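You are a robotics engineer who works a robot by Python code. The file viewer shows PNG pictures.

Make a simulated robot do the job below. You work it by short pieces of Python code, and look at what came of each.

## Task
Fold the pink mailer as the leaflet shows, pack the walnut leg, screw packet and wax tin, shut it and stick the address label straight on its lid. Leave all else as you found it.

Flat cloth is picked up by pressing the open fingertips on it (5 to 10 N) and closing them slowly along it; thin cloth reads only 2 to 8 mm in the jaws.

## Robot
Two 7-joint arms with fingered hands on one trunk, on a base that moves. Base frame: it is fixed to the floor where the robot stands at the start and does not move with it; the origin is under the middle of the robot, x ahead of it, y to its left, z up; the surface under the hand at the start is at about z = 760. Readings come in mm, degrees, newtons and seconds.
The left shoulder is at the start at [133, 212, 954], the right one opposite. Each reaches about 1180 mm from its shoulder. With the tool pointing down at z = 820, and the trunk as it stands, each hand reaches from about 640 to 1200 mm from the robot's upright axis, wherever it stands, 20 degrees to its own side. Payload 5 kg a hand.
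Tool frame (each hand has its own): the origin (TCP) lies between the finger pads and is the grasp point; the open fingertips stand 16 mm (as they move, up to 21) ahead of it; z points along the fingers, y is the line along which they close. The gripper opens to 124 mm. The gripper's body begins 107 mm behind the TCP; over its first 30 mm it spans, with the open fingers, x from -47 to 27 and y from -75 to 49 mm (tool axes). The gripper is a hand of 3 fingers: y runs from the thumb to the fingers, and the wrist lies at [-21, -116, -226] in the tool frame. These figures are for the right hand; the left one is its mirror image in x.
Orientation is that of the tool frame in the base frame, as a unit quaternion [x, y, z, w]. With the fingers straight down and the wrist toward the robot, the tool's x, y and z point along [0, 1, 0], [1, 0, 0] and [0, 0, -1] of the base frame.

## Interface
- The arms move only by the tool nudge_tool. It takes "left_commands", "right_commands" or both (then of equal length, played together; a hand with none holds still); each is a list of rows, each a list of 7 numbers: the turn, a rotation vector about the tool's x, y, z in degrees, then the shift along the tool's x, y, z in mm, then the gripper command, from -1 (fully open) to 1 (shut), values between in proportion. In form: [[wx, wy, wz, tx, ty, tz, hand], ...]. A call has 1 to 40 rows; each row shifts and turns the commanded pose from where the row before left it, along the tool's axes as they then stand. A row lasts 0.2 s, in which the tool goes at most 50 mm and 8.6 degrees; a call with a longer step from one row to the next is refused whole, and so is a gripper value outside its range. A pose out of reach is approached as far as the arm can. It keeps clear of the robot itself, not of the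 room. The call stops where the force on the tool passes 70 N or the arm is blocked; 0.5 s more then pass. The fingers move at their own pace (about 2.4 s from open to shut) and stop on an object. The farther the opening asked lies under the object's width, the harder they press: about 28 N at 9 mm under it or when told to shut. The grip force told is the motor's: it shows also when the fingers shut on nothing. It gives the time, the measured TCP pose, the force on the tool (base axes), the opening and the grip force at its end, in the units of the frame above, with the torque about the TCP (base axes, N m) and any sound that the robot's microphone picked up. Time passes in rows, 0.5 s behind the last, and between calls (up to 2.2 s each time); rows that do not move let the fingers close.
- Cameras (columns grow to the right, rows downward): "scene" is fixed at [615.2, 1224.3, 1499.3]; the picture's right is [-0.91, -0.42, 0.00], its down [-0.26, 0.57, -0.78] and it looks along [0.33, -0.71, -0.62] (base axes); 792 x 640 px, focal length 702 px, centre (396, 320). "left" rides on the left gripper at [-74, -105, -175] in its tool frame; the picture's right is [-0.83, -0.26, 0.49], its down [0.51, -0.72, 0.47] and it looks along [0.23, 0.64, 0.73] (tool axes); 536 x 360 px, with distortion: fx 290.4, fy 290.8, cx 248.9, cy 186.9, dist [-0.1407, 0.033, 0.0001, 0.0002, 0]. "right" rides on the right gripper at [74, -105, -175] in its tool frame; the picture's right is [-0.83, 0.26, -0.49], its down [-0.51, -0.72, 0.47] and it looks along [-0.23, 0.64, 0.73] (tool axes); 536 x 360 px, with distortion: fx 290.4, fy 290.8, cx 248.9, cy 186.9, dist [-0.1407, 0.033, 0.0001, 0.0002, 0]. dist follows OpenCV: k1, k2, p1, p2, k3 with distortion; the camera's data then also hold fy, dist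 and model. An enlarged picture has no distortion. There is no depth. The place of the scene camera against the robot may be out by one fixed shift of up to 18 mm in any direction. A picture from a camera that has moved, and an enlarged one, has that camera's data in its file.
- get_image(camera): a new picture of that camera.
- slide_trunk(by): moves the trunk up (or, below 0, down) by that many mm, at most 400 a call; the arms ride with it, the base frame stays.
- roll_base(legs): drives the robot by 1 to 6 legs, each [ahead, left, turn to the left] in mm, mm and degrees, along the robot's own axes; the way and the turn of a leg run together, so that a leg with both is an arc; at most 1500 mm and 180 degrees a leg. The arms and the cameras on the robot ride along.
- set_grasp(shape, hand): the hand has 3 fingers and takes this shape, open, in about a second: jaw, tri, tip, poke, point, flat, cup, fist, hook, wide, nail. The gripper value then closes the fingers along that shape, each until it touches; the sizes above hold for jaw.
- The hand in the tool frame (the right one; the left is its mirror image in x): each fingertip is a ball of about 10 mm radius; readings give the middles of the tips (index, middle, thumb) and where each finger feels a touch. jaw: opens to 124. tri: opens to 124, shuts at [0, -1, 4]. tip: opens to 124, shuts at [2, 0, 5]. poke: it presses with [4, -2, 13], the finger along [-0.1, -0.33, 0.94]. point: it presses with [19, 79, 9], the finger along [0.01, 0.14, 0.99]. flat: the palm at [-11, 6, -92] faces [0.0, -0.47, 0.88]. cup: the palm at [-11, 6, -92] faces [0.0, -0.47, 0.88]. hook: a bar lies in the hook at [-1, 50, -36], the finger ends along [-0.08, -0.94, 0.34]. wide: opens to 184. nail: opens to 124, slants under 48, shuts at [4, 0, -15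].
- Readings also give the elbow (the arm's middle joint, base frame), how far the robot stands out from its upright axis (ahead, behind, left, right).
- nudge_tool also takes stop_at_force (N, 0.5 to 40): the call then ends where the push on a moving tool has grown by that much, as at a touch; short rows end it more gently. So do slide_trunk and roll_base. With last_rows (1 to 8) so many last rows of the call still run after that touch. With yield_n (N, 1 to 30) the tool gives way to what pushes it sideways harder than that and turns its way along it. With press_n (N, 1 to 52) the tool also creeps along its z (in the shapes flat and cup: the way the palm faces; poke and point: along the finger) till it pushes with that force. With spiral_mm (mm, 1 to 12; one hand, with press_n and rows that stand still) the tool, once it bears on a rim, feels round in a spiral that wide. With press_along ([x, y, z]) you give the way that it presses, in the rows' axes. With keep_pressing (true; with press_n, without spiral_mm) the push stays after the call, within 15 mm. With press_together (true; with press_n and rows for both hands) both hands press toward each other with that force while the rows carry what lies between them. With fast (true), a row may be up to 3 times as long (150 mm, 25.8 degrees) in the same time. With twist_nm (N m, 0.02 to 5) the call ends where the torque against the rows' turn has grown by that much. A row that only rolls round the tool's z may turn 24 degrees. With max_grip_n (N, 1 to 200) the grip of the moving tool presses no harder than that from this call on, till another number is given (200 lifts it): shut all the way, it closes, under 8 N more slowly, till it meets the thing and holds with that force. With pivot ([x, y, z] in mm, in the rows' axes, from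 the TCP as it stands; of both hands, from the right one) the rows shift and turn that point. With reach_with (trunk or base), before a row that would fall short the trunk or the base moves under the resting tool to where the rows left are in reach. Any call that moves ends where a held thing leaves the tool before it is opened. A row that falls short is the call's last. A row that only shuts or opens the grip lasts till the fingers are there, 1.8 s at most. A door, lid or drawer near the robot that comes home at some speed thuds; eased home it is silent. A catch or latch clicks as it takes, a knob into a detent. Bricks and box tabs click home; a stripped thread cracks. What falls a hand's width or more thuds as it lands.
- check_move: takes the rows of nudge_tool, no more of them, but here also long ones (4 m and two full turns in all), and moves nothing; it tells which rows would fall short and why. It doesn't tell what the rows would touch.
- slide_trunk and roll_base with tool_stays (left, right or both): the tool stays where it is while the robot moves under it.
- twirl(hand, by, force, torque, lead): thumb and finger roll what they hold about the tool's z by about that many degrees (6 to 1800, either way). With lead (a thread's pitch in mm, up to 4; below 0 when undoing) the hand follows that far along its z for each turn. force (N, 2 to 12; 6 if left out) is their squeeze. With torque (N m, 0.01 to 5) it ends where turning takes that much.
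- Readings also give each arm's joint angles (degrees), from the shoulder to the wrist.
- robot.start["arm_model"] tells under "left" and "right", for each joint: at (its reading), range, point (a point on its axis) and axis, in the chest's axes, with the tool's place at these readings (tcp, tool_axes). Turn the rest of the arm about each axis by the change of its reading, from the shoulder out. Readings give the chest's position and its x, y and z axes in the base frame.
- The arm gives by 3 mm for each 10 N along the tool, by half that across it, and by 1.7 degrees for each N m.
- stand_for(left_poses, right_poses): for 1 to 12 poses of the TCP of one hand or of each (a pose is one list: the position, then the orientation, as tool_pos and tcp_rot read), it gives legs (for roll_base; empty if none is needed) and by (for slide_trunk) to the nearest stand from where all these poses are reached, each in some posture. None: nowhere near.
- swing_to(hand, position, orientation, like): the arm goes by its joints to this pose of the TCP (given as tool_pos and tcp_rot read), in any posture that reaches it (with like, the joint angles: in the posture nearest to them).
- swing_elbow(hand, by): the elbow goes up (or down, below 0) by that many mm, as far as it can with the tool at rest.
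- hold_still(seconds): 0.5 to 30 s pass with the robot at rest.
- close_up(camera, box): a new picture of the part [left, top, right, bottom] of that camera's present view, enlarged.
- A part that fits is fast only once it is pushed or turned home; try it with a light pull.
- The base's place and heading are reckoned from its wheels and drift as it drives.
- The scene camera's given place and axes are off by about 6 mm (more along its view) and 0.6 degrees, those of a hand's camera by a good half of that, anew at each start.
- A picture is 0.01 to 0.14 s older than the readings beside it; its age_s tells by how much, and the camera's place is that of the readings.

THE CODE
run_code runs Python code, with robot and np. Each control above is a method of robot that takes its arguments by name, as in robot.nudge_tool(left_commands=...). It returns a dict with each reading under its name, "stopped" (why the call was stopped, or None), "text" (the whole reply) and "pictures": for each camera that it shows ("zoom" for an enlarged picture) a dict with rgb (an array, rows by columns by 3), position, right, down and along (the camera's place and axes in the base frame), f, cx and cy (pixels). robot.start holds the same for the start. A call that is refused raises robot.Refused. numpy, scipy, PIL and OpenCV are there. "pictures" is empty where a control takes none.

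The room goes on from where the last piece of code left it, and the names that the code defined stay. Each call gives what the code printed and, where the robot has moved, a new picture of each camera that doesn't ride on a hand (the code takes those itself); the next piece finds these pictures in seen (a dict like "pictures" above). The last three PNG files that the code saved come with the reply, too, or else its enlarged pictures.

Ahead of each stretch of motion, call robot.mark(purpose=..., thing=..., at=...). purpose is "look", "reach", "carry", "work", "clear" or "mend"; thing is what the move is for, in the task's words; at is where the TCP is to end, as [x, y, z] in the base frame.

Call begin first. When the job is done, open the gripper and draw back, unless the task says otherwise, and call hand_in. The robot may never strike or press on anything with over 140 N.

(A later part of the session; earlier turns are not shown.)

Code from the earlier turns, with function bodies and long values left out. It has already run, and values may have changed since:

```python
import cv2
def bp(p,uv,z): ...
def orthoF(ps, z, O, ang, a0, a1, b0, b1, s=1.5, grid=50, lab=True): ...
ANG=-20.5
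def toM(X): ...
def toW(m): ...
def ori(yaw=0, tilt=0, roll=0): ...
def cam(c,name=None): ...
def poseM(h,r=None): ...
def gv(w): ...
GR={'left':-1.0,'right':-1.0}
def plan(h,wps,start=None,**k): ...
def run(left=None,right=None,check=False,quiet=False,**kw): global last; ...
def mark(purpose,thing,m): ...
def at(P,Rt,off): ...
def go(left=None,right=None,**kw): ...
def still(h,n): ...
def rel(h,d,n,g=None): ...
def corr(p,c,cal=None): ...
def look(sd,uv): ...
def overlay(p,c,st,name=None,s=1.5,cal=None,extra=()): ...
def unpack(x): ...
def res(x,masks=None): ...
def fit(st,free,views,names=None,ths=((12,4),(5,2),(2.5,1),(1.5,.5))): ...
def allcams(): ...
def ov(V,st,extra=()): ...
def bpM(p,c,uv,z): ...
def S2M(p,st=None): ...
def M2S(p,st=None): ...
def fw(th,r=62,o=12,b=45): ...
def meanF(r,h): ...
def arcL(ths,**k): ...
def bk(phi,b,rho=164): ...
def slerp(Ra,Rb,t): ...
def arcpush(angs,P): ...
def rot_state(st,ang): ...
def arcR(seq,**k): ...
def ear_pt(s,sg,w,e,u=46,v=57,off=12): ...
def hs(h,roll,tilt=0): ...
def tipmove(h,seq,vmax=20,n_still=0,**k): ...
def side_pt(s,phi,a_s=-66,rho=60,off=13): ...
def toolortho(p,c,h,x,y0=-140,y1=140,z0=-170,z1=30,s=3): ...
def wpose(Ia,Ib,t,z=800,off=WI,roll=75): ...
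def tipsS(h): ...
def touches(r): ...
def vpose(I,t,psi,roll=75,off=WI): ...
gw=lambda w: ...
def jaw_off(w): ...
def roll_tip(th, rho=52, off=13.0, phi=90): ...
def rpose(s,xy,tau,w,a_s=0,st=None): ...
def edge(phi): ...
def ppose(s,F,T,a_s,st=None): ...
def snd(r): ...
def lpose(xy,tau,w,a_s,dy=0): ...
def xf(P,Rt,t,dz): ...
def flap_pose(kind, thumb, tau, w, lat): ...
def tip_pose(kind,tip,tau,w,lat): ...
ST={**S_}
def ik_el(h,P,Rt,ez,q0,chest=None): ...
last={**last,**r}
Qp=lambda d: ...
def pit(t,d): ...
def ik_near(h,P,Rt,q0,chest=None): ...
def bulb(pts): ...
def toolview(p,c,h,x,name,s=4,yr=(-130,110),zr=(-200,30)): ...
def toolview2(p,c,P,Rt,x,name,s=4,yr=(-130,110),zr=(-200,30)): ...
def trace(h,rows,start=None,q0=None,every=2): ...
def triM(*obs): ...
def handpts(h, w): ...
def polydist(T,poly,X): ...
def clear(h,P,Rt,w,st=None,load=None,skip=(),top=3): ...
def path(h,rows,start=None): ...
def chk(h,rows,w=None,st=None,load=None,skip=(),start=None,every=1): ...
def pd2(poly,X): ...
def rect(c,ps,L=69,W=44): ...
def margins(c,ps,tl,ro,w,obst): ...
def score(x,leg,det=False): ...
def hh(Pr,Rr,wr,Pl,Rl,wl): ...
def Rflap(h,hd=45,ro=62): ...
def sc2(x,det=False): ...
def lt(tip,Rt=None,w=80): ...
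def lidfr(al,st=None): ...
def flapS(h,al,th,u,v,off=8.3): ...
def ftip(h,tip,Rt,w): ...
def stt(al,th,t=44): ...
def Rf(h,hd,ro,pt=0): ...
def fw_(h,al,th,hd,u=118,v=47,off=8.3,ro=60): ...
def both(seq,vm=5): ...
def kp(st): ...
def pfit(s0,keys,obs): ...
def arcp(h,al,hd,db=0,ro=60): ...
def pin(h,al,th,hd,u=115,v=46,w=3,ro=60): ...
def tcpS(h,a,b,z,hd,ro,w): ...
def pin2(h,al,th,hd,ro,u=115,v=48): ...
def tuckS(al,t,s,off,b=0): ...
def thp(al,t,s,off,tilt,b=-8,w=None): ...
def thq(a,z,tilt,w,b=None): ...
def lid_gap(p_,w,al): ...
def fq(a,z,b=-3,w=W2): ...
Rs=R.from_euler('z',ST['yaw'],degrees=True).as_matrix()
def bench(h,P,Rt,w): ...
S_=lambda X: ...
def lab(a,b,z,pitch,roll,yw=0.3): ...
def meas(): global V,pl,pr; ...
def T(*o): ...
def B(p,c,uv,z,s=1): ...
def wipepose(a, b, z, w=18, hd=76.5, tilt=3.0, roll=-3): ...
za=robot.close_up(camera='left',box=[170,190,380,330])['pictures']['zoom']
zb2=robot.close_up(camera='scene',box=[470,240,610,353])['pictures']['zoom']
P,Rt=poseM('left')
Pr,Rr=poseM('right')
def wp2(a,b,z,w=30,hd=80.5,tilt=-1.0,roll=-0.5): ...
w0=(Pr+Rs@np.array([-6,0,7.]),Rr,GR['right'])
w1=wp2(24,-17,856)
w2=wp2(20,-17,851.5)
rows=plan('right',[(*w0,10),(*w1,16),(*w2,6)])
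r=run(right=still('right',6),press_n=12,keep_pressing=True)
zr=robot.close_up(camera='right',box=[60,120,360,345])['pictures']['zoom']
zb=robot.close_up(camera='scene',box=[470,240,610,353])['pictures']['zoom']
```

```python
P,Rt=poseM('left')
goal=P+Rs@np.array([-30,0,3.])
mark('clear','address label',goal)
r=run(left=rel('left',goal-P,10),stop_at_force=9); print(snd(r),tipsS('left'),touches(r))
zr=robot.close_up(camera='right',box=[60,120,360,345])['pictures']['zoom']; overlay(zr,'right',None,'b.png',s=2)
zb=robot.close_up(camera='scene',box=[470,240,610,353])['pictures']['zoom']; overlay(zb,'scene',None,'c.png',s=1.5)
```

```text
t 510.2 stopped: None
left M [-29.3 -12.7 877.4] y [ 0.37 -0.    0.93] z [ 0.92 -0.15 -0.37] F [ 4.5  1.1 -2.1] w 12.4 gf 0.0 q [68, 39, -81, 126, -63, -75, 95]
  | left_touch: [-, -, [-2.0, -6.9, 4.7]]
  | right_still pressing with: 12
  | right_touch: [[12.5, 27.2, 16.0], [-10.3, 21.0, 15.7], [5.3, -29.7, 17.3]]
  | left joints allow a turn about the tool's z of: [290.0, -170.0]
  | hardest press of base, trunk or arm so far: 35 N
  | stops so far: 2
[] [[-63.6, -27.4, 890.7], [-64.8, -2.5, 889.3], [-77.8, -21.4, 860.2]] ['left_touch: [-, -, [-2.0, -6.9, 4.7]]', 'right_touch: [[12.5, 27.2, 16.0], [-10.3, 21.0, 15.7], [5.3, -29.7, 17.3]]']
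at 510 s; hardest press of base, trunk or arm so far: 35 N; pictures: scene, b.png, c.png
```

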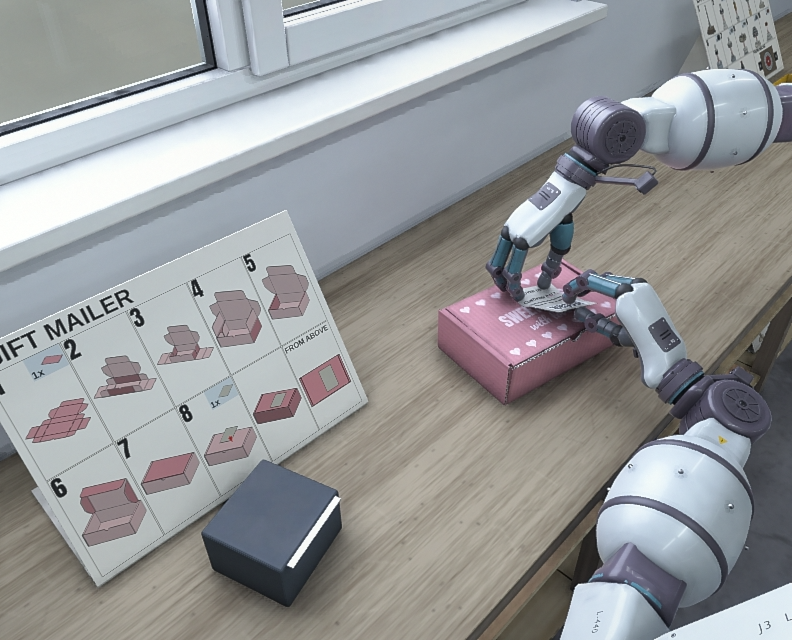

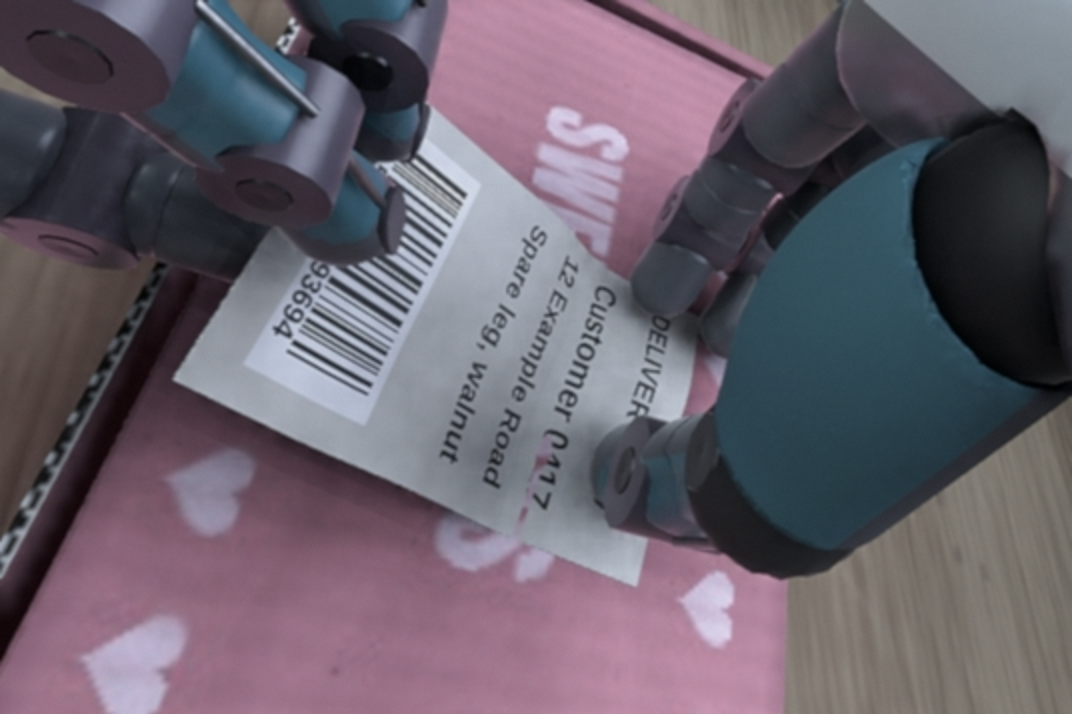

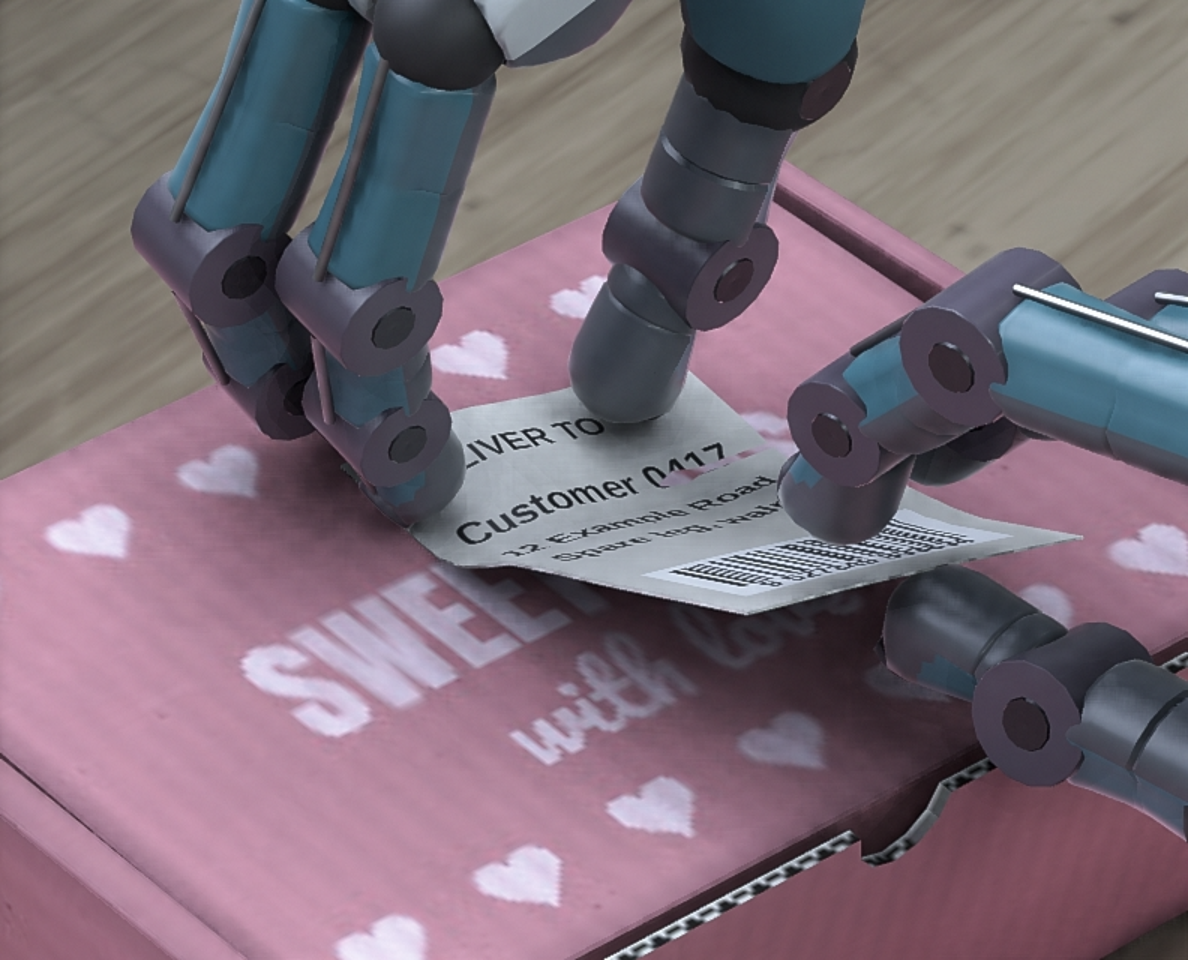

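```python
za=robot.close_up(camera='left',box=[200,190,410,330])['pictures']['zoom']; overlay(za,'left',None,'a.png',s=2)
print('NR',T((zr,'right',(173,379),2),(zb,'scene',(1082,537),1.5)))
print('FR',T((zr,'right',(637,586),2),(zb,'scene',(689,371),1.5)))
print('FL',B(zb,'scene',(340,467),838,1.5))
for uv in [(89,531),(218,471),(472,354)]: print('far hearts scene',B(zb,'scene',uv,839,1.5))
for uv in [(383,942),(518,875),(652,804),(782,740),(1150,548)]: print('near hearts scene',B(zb,'scene',uv,835,1.5))
P,Rt=poseM('left'); print('contact',M2S(P+Rt@np.array([-2,-6.9,4.7])))
pr=cam('right')
orthoF(corr(pr,'right'),838,toW([ST['a'],ST['b'],0]),ANG+ST['yaw'],-110,100,-160,160,3.5,20).save('b.png')
print(r['text'])
```

```text
NR (array([-74.7, -51.3, 862.8]), [0.3, 0.3])
FR (array([ 31.3, -59.3, 835.3]), [3.3, 3.3])
FL [ 39.2  18.7 838. ]
far hearts scene [ 49.6  70.3 839. ]
far hearts scene [ 50.2  39.1 839. ]
far hearts scene [ 51.2 -24.6 839. ]
near hearts scene [-64.4  98.4 835. ]
near hearts scene [-64.4  67.8 835. ]
near hearts scene [-63.5  35.8 835. ]
near hearts scene [-63.5   4.9 835. ]
near hearts scene [-61.4 -89.5 835. ]
contact [-72.46323133 -22.46147016 869.36817881]
time: 510.2
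left_tool_pos: [711.1, 361.4, 877.4]
left_tcp_rot: [0.704, 0.435, 0.268, 0.494]
left_ft_force: [4.6, -0.5, -2.1]
left_ft_torque: [0.0, -0.07, 0.01]
left_gripper_width: 12.4
left_grip_force: 0.0
left_shape: jaw
left_fingertips: [[-8.5, 15.8, 4.9], [16.4, 15.8, 5.1], [-0.2, -17.3, 3.2]]
left_touch: [-, -, [-2.0, -6.9, 4.7]]
left_joint angles: [68.4, 39.2, -81.0, 126.2, -63.1, -75.0, 94.9]
left_elbow: [575.3, 936.2, 861.3]
right_tool_pos: [799.0, 313.8, 854.5]
right_tcp_rot: [0.353, 0.936, -0.003, 0.003]
right_ft_force: [-2.5, 2.8, 12.2]
right_still pressing with: 12
right_ft_torque: [0.27, -0.15, 0.06]
right_gripper_width: 29.6
right_grip_force: 0.1
right_shape: jaw
right_fingertips: [[7.8, 26.1, 5.7], [-14.7, 24.2, 4.2], [0.1, -25.6, 3.8]]
right_touch: [[12.5, 27.2, 16.0], [-10.3, 21.0, 15.7], [5.3, -29.7, 17.3]]
right_joint angles: [106.1, 39.7, -80.0, 98.8, 85.9, -55.6, -13.5]
right_elbow: [367.4, -24.7, 1073.2]
left joints allow a turn about the tool's z of: [290.0, -170.0]
trunk travel left (down, up): [-367.0, 197.0]
robot x, y, heading: [102.9, 593.3, -20.5]
stands out: [800.0, 281.0, 567.0, 575.0]
chest position: [166.0, 571.2, 1182.9]
chest axes: [[0.7982, -0.2959, -0.5247], [0.3475, 0.9377, -0.0002], [0.4921, -0.1822, 0.8513]]
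hardest press of base, trunk or arm so far: 35 N
stops so far: 2
at 510 s; hardest press of base, trunk or arm so far: 35 N; pictures: a.png, b.png
```

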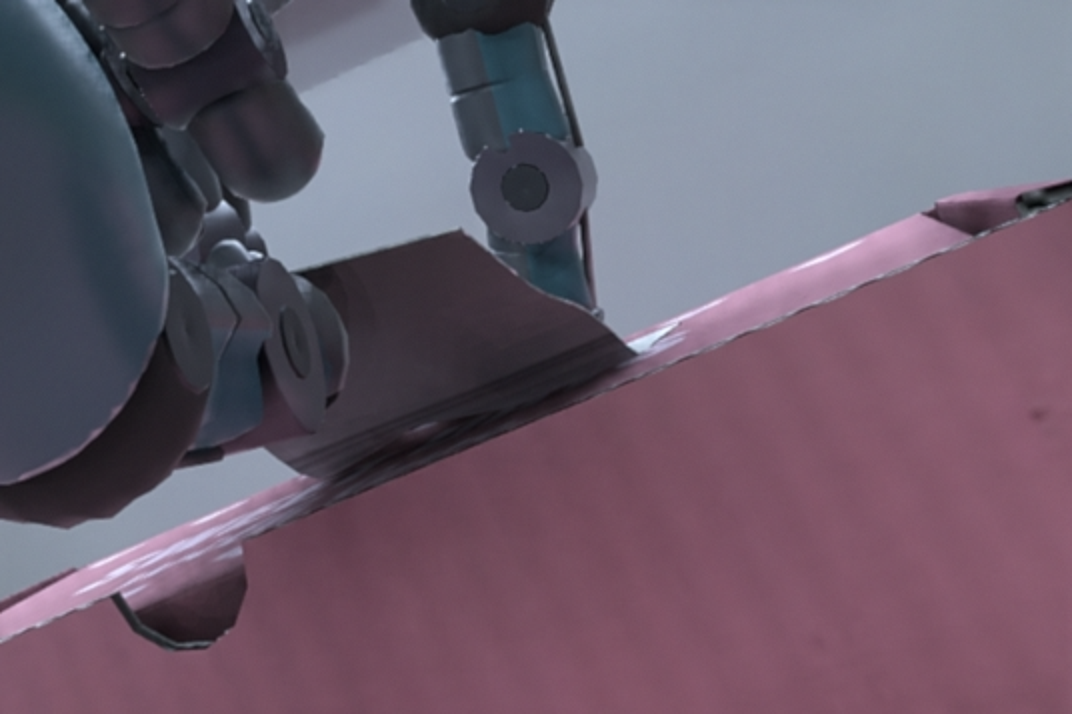

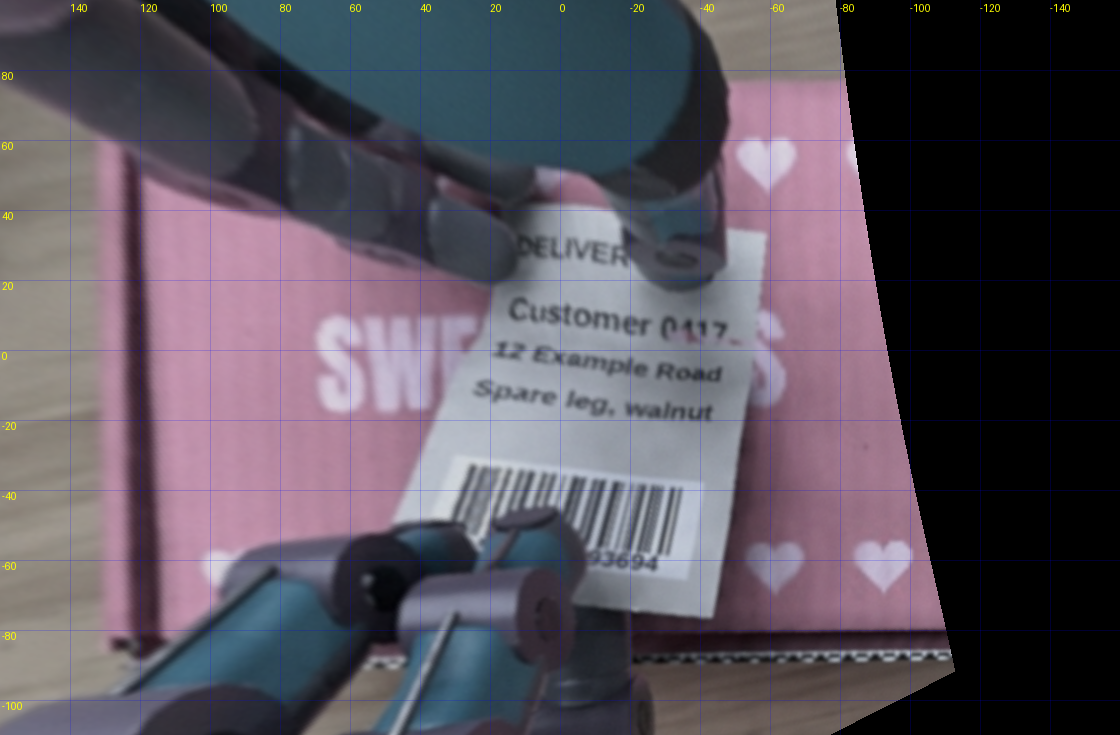

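```python
def thp(a,b,z,pitch,roll,yw,w=12):
    Rt=lab(0,0,0,pitch,roll,yw)[1]; return (at(S2M([a,b,z]),Rt,(-0.2,-(w/2+11.2),3.4)),Rt,gv(w))
W=[thp(-75.5,-20.6,858.5,27,-3,0.5),thp(-72.5,-19.5,856.5,33,-3,-2),thp(-66.5,-19.5,851.5,38,-3,-4.3)]
for w_ in W: print(bench('left',w_[0],w_[1],12),clear('left',w_[0],w_[1],12),hh(*poseM('right'),30,w_[0],w_[1],12))
rows=plan('left',[(*w_,2.5) for w_ in W],wmax=3); print(len(rows)); trace('left',rows)
run(left=rows,check=True)
```

```text
((74, 'flange'), (402, 'flange')) [(11, 'f', 'thumbtip'), (15, 'lid', 'thumbtip'), (15, 't', 'thumbtip')] (59, 'thumb2', 'indextip')
((88, 'thumbtip'), (392, 'flange')) [(9, 'f', 'thumbtip'), (13, 'lid', 'thumbtip'), (13, 't', 'thumbtip')] (54, 'thumb2', 'indextip')
((83, 'thumbtip'), (382, 'wrist')) [(5, 'f', 'thumbtip'), (7, 'lid', 'thumbtip'), (10, 't', 'thumbtip')] (47, 'thumb2', 'indextip')
10
0 [-28. -13. 877.] [ 69.  40. -81. 127. -60. -74.  94.] 0.0 el [-356.  483.  865.] (array([-302.,  255.,  849.]), 143)
2 [-26. -13. 875.] [ 70.  41. -80. 128. -55. -72.  93.] 0.0 el [-353.  491.  875.] (array([-298.,  264.,  862.]), 148)
4 [-22. -13. 874.] [ 72.  42. -80. 129. -48. -70.  91.] 0.0 el [-348.  499.  887.] (array([-292.,  272.,  876.]), 154)
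6 [-19. -13. 871.] [ 73.  43. -79. 130. -43. -69.  90.] 0.0 el [-343.  504.  896.] (array([-286.,  277.,  888.]), 159)
8 [-15. -14. 869.] [ 75.  43. -79. 130. -39. -67.  89.] 0.0 el [-339.  507.  904.] (array([-280.,  281.,  896.]), 163)
9 [-14. -15. 867.] [ 75.  43. -79. 130. -37. -66.  89.] 0.0 el [-337.  509.  908.] (array([-276.,  283.,  900.]), 165)
every row is in reach
left fingertips at the last pose, as now bent (base frame): [[731.0, 340.0, 876.0], [746.0, 360.0, 875.0], [718.0, 359.0, 851.0]]
at 510 s; hardest press of base, trunk or arm so far: 35 N; pictures: scene
```

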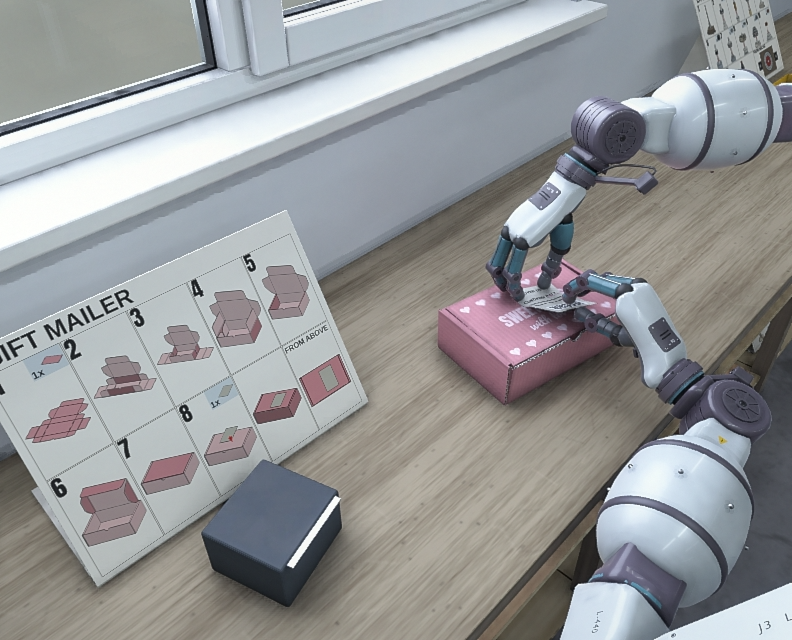

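```python
mark('mend','address label',W[-1][0])
r=run(left=rows+[[0,0,0,0,0,0,gv(12)]]*2); print(snd(r),tipsS('left'),touches(r))
def look(boxr=[60,120,360,345]):
    global za,zr,zb
    za=robot.close_up(camera='left',box=[200,170,410,310])['pictures']['zoom']; overlay(za,'left',None,'a.png',s=2)
    zr=robot.close_up(camera='right',box=boxr)['pictures']['zoom']; overlay(zr,'right',None,'b.png',s=2)
    zb=robot.close_up(camera='scene',box=[470,240,610,353])['pictures']['zoom']; overlay(zb,'scene',None,'c.png',s=1.5)
look()
```

```text
t 513.8 stopped: None
left M [-14.1 -15.3 865.8] y [ 0.6  -0.13  0.79] z [ 0.75 -0.25 -0.62] F [-0.5  0.8  0.1] w 11.4 gf 0.1 q [75, 44, -79, 130, -37, -66, 88]
  | left_mean force: [0.05, -0.16, -0.22]
  | right_mean force: [0.22, 0.57, 12.58]
  | right_still pressing with: 12
  | right_touch: [[14.8, 24.3, 16.6], [-19.8, 21.4, 15.2], [4.8, -33.1, 17.0]]
  | left joints allow a turn about the tool's z of: [120.0, -140.0]
  | hardest press of base, trunk or arm so far: 35 N
  | stops so far: 2
[] [[-46.1, -28.9, 875.6], [-43.9, -4.1, 874.3], [-67.2, -20.1, 850.2]] ['right_touch: [[14.8, 24.3, 16.6], [-19.8, 21.4, 15.2], [4.8, -33.1, 17.0]]']
at 514 s; hardest press of base, trunk or arm so far: 35 N; pictures: scene, a.png, b.png, c.png
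```

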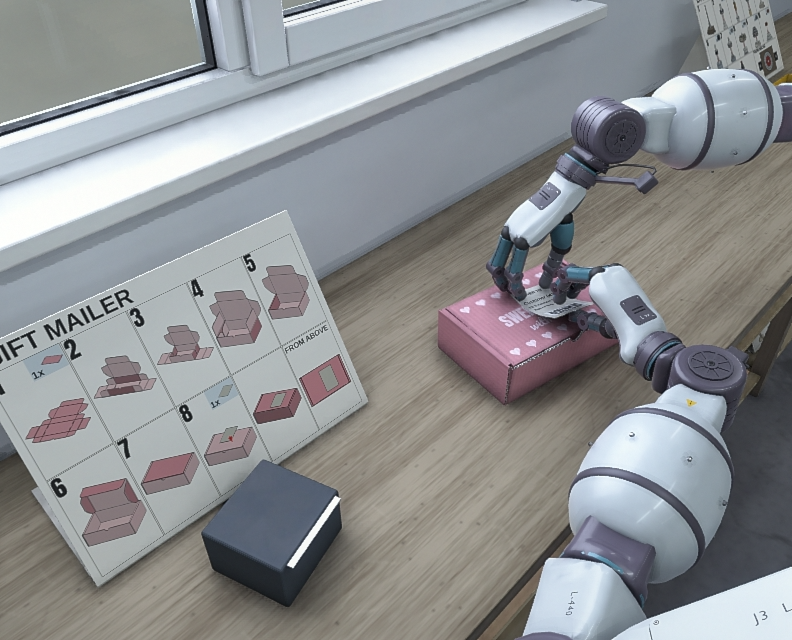

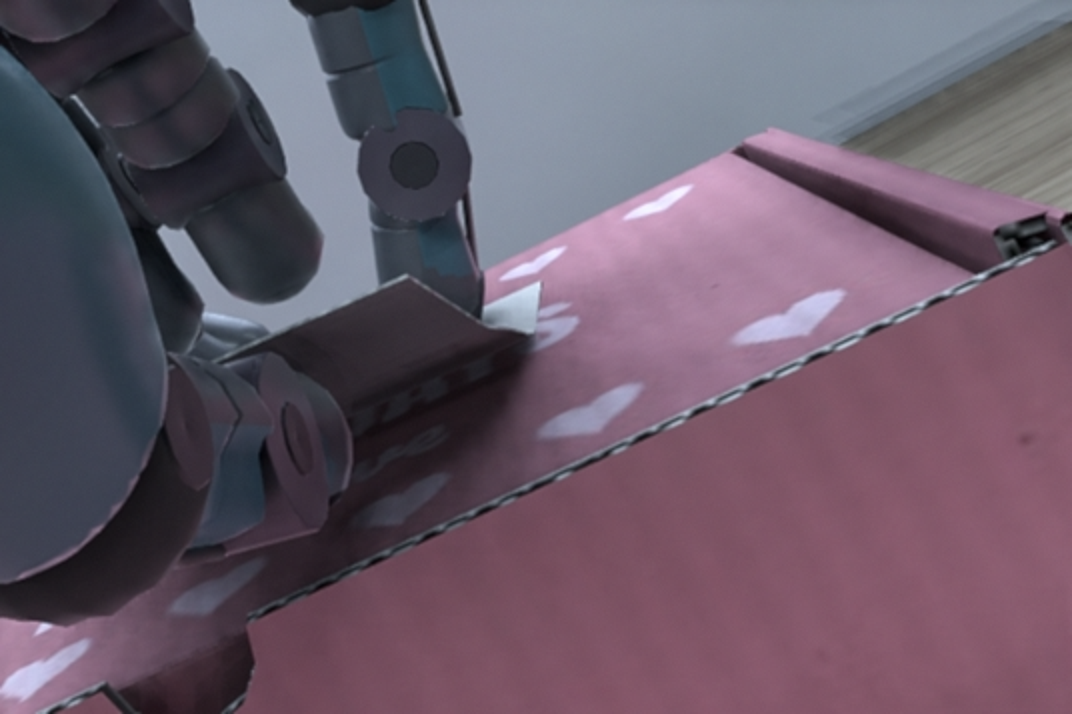

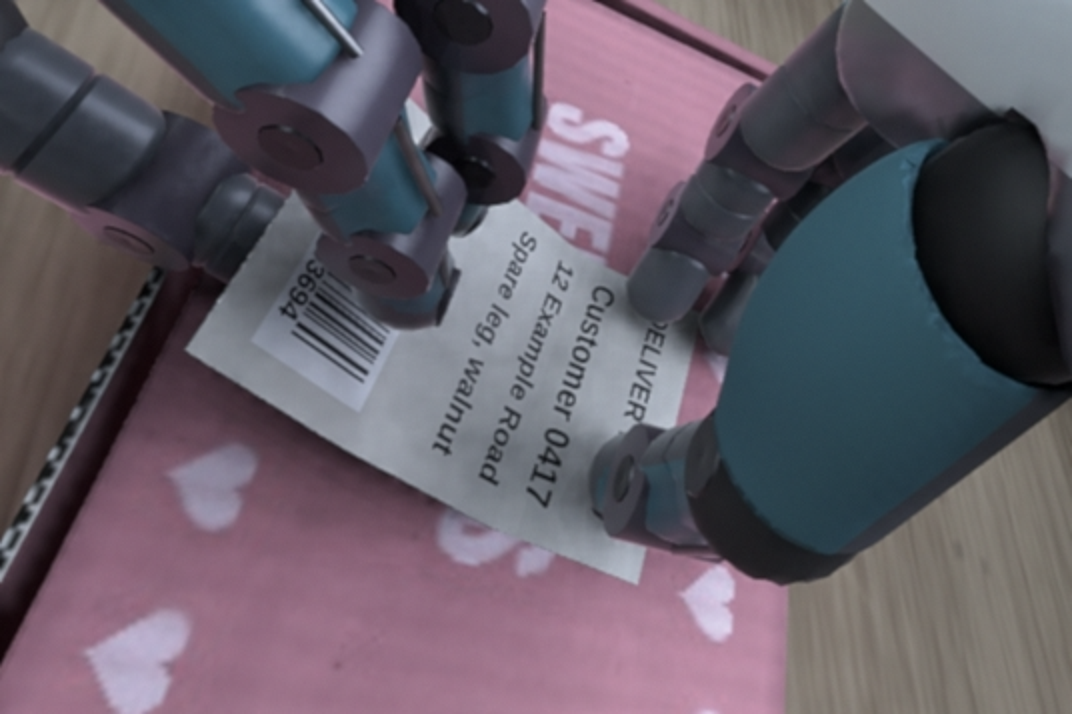

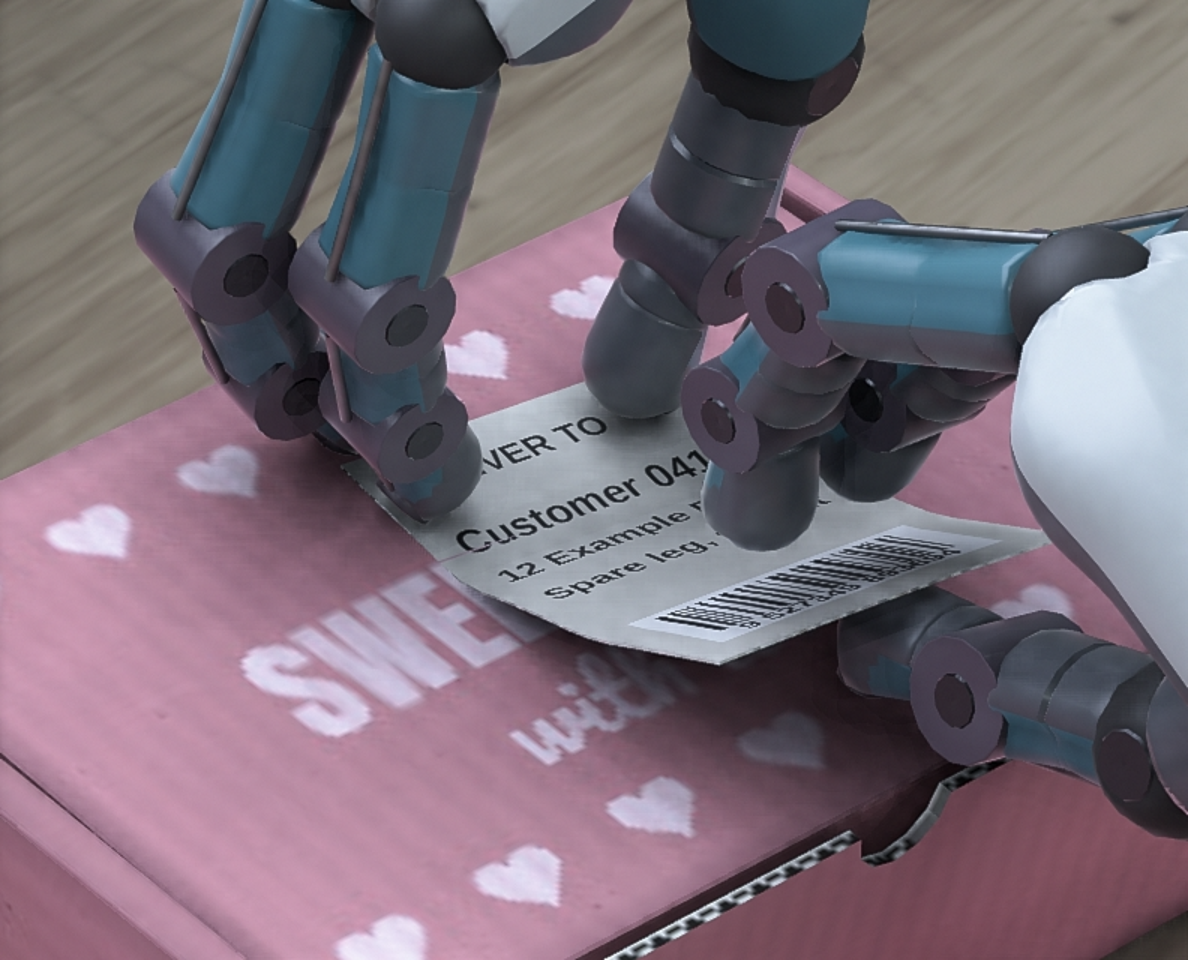

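```python
print('NR',T((zr,'right',(186,350),2),(za,'left',(408,275),2)))
print('FR',T((zr,'right',(639,584),2),(za,'left',(542,282),2)))
print('H1R',T((zr,'right',(515,535),2),(za,'left',(532,335),2)))
print('FL',B(zb,'scene',(340,467),838,1.5),B(zb,'scene',(340,467),837,1.5))
# near edge: plane from scene cam intersected with plane from right cam
def ray(p,c,uv,s):
    q=corr(p,c); o=toM(q['position']); d=toM(bp(q,np.array(uv,float)/s,q['position'][2]-100))-o
    o2=M2S(o); d2=M2S(o+d)-o2; return o2,d2/np.linalg.norm(d2)
def onplane(r1,pa,pb):
    n=np.cross(pa[1],pb[1]); t=((pa[0]-r1[0])@n)/(r1[1]@n); return r1[0]+t*r1[1]
pa=ray(zr,'right',(186,350),2); pb=ray(zr,'right',(292,192),2)
NL=onplane(ray(zb,'scene',(722,665),1.5),pa,pb); print('NL',NL.round(1))
NR=T((zr,'right',(186,350),2),(za,'left',(408,275),2))[0]
P,Rt=poseM('left')
for nm_,X in [('NL',NL),('NR',NR),('mid',(NL+NR)/2)]: print(nm_,(Rt.T@(S2M(X)-P)).round(1))
print(np.linalg.norm(NL-NR))
H2L=onplane(ray(zb,'scene',(600,643),1.5),(np.array([0,NL[1]-1,0]),np.array([np.cos(np.radians(-6)),np.sin(np.radians(-6)),0])),(None,np.array([0,0,1.]))); print(H2L)
pr=cam('right')
orthoF(corr(pr,'right'),838,toW([ST['a'],ST['b'],0]),ANG+ST['yaw'],-110,100,-160,160,3.5,20).save('b.png')
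```

```text
NR (array([-75.3, -48.5, 863.7]), [0.4, 0.4])
FR (array([ 34.6, -60.3, 834.4]), [0.3, 0.3])
H1R (array([  2.5, -55.7, 831.9]), [0.9, 0.9])
FL [ 39.2  18.7 838. ] [ 40.2  17.7 837. ]
Traceback (most recent call last):
  File "code234", line 12, in <module>
    pa=ray(zr,'right',(186,350),2); pb=ray(zr,'right',(292,192),2)
  File "code234", line 8, in ray
    q=corr(p,c); o=toM(q['position']); d=toM(bp(q,np.array(uv,float)/s,q['position'][2]-100))-o
                                             ~~^^^^^^^^^^^^^^^^^^^^^^^^^^^^^^^^^^^^^^^^^^^^^
  File "code5", line 21, in bp
    d=ray(p,uv); o=np.asarray(p['position']); return o+d*(z-o[2])/d[2]
TypeError: ray() missing 2 required positional arguments: 'uv' and 's'
at 514 s; hardest press of base, trunk or arm so far: 35 N; pictures: none, as the robot has not moved
```

```python
rayS=ray
def ray(p,uv):
    x=(uv[0]-p['cx'])/p['f']; y=(uv[1]-p['cy'])/p.get('fy',p['f'])
    if p.get('dist') is not None:
        K=np.eye(3); q=cv2.undistortPointsIter(np.array([[[x,y]]],float),K,np.array(p['dist'],float),None,None,(3,50,1e-9))[0,0]; x,y=q
    d=x*p['right']+y*p['down']+p['along']; return d/np.linalg.norm(d)
pa=rayS(zr,'right',(186,350),2); pb=rayS(zr,'right',(292,192),2)
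NL=onplane(rayS(zb,'scene',(722,665),1.5),pa,pb); print('NL',NL.round(1))
NR=T((zr,'right',(186,350),2),(za,'left',(408,275),2))[0]
P,Rt=poseM('left')
for nm_,X in [('NL',NL),('NR',NR),('mid',(NL+NR)/2)]: print(nm_,(Rt.T@(S2M(X)-P)).round(1))
print(np.linalg.norm(NL-NR))
H2L=onplane(rayS(zb,'scene',(600,643),1.5),(np.array([NL[0],NL[1],0]),np.array([np.cos(np.radians(-6)),np.sin(np.radians(-6)),0])),(None,np.array([0,0,1.]))); print(H2L)
print(last['left_fingertips'])
pr=cam('right')
orthoF(corr(pr,'right'),837,toW([ST['a'],ST['b'],0]),ANG+ST['yaw'],-110,100,-160,160,3.5,20).save('b.png')
```

```text
NL [-66.6  27.3 864.3]
NL [46.3 -6.4 -9.6]
NR [-29.8 -11.4  -8.7]
mid [ 8.2 -8.9 -9.1]
76.29330627301556
[-35.50808411  24.02553881 847.29806266]
[[-8.5, 15.8, 4.9], [16.4, 15.8, 5.1], [-0.2, -17.3, 3.2]]
at 514 s; hardest press of base, trunk or arm so far: 35 N; pictures: b.png
```

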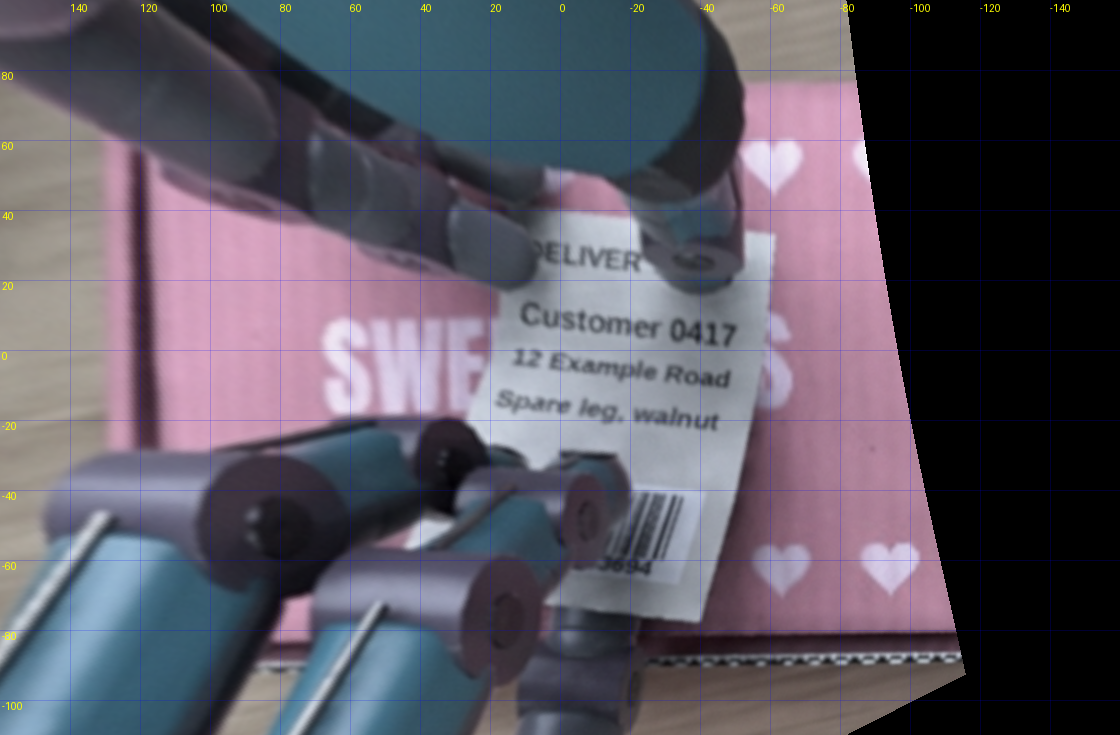

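```python
P,Rt=poseM('left')
mark('mend','address label',P+Rt@np.array([5,-5.5,-4]))
g=gv(12)
r=run(left=[[0,0,0,2.5,0,-2,g],[0,0,0,2.5,-1.5,-2,g],[0,0,0,0,-2,0,1],[0,0,0,0,-1.5,0,1]]+[[0,0,0,0,0,0,1]]*4,max_grip_n=5); print(snd(r),tipsS('left'),touches(r))
look()
```

```text
t 515.9 stopped: None
left M [-18.3  -8.2 864.4] y [ 0.6  -0.13  0.79] z [ 0.75 -0.25 -0.62] F [ 0.5  0.5 -0.2] w 0.1 gf 4.8 q [74, 45, -79, 131, -38, -65, 89]
  | left_mean force: [0.44, 0.14, 0.02]
  | left_touch: [[-7.7, -2.7, 5.3], [13.2, -0.5, 4.8], [-0.3, -1.9, 3.6]]
  | right_mean force: [-2.22, -1.46, 12.62]
  | right_still pressing with: 12
  | right_touch: [[14.2, 25.9, 15.9], -, -]
  | left joints allow a turn about the tool's z of: [120.0, -140.0]
  | hardest press of base, trunk or arm so far: 35 N
  | stops so far: 2
[] [[-57.6, -22.2, 865.8], [-54.3, 1.8, 865.7], [-67.5, -13.8, 852.4]] ['left_touch: [[-7.7, -2.7, 5.3], [13.2, -0.5, 4.8], [-0.3, -1.9, 3.6]]', 'right_touch: [[14.2, 25.9, 15.9], -, -]']
at 516 s; hardest press of base, trunk or arm so far: 35 N; pictures: scene, a.png, b.png, c.png
```

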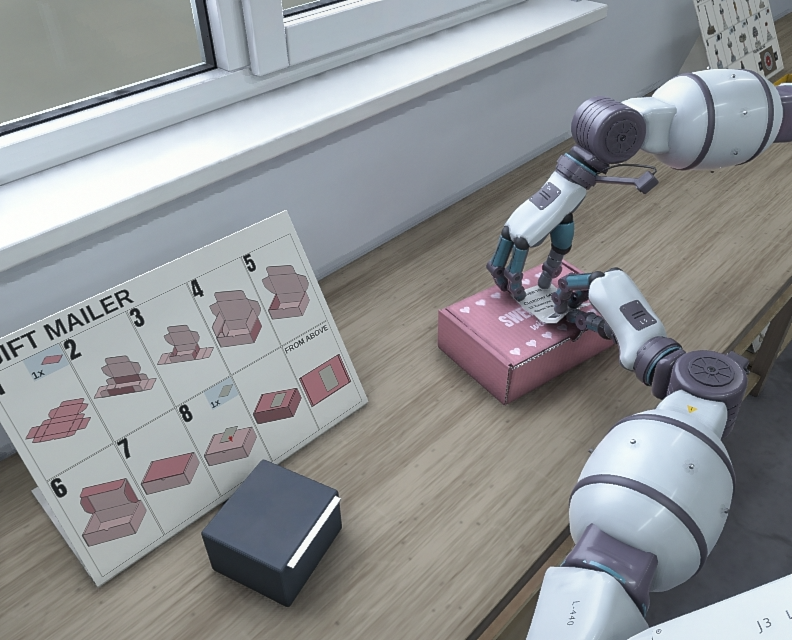

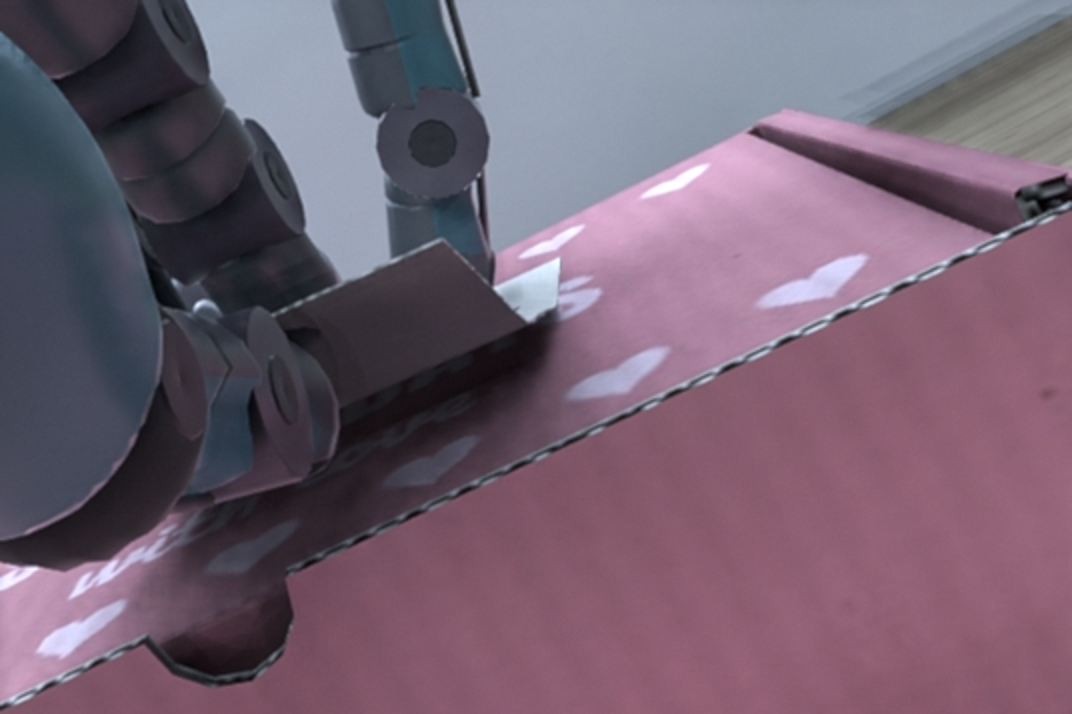

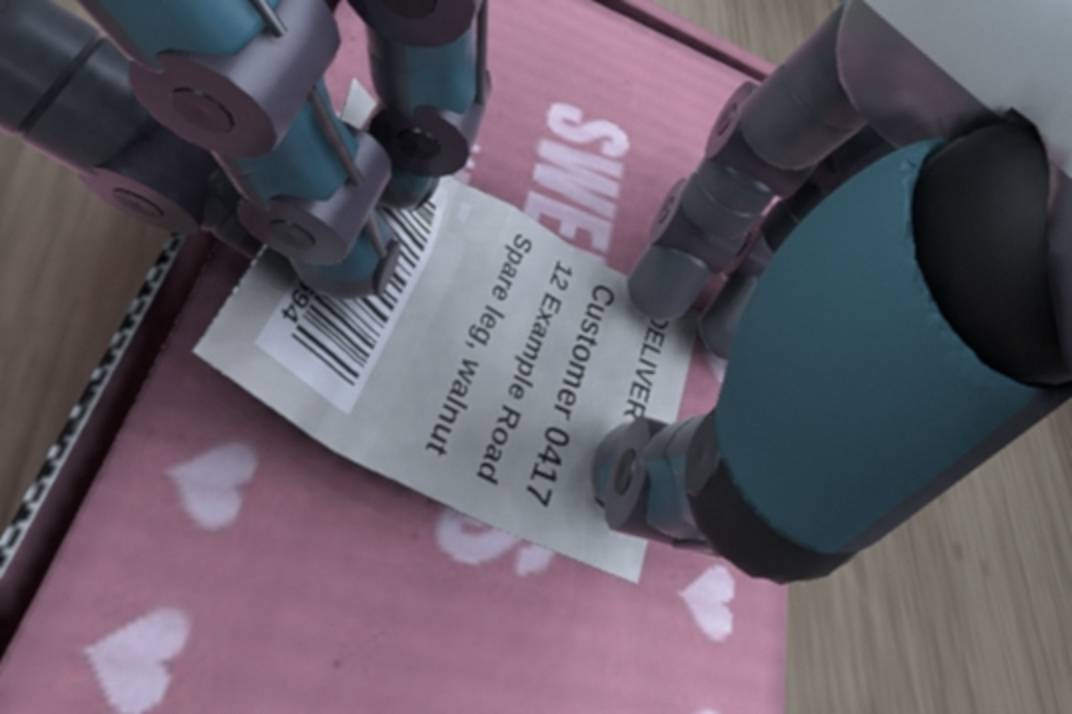

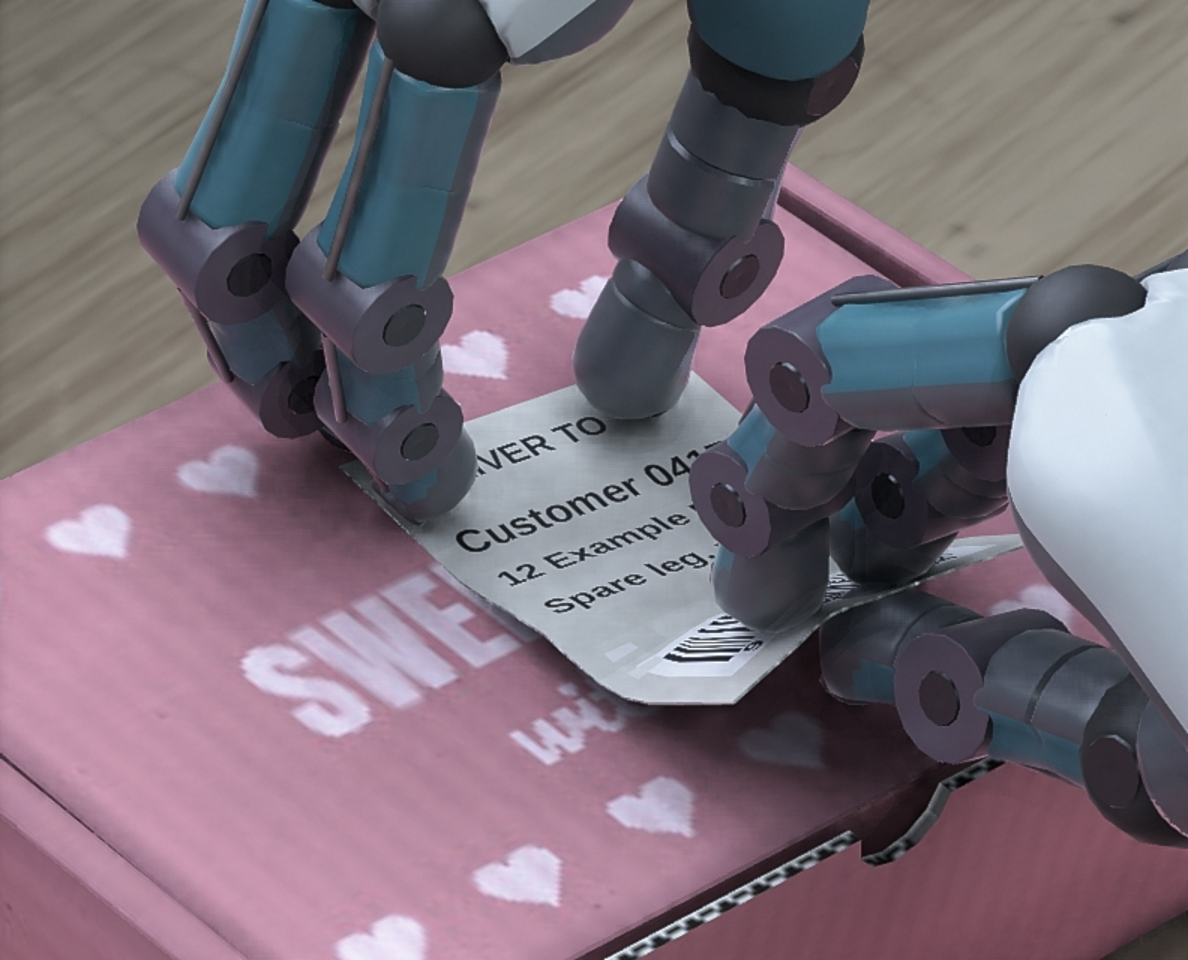

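```python
Pr,Rr=poseM('right')
w0=(Pr+Rs@np.array([3,0,8.]),Rr,GR['right'])
w1=wp2(62,-17,859,tilt=0,hd=81); w2=wp2(68,-17,852.5,tilt=0,hd=81)
rows=plan('right',[(*w0,10),(*w1,22),(*w2,6)]); print(len(rows))
mark('mend','pink mailer',wp2(68,-17,850)[0])
r=go(right=rows); print(snd(r),tipsS('right'),touches(r))
r=run(right=still('right',5),press_n=10,keep_pressing=True); print(snd(r),tipsS('right'),touches(r))
def topv(name='a.png',z=837):
    global pr
    pr=cam('right'); orthoF(corr(pr,'right'),z,toW([ST['a'],ST['b'],0]),ANG+ST['yaw'],-110,100,-160,160,3.5,20).save(name)
look([20,120,320,345]); topv()
```

```text
5
t 517.4 stopped: None
right M [112.7 -36.  853. ] y [ 0.34  0.94 -0.01] z [ 0.   -0.01 -1.  ] F [-3.2  0.8  7.2] w 30.2 gf 0.0 q [106, 37, -78, 91, 90, -58, -21]
  | left_touch: [[-8.9, -2.0, 5.6], [12.7, -1.0, 5.4], [-1.8, -2.2, 4.4]]
  | right_touch: [[14.0, 23.5, 15.7], -, -]
  | right joints allow a turn about the tool's z of: [180.0, -150.0]
  | hardest press of base, trunk or arm so far: 35 N
  | stops so far: 2
[] [[63.9, 9.5, 847.6], [89.2, 7.3, 847.4], [66.1, -41.0, 848.7]] ['left_touch: [[-8.9, -2.0, 5.6], [12.7, -1.0, 5.4], [-1.8, -2.2, 4.4]]', 'right_touch: [[14.0, 23.5, 15.7], -, -]']
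t 518.8 stopped: None
right M [114.3 -37.8 853.9] y [ 0.35  0.94 -0.01] z [ 0.   -0.01 -1.  ] F [-1.4  1.  10.5] w 28.8 gf 0.0 q [106, 37, -78, 91, 90, -58, -21]
  | left_mean force: [0.49, -0.64, -0.12]
  | left_touch: [[-8.4, -2.5, 4.9], [12.5, -0.9, 5.5], [-1.0, -2.0, 4.9]]
  | right_mean force: [-1.61, 0.94, 9.4]
  | right_still pressing with: 10
  | right_touch: [[14.2, 25.5, 16.1], -, [4.6, -30.1, 17.0]]
  | right joints allow a turn about the tool's z of: [180.0, -150.0]
  | hardest press of base, trunk or arm so far: 35 N
  | stops so far: 2
[] [[66.3, 8.9, 848.8], [91.1, 5.8, 848.2], [67.6, -41.3, 850.5]] ['left_touch: [[-8.4, -2.5, 4.9], [12.5, -0.9, 5.5], [-1.0, -2.0, 4.9]]', 'right_touch: [[14.2, 25.5, 16.1], -, [4.6, -30.1, 17.0]]']
at 519 s; hardest press of base, trunk or arm so far: 35 N; pictures: scene, b.png, c.png, a.png
```

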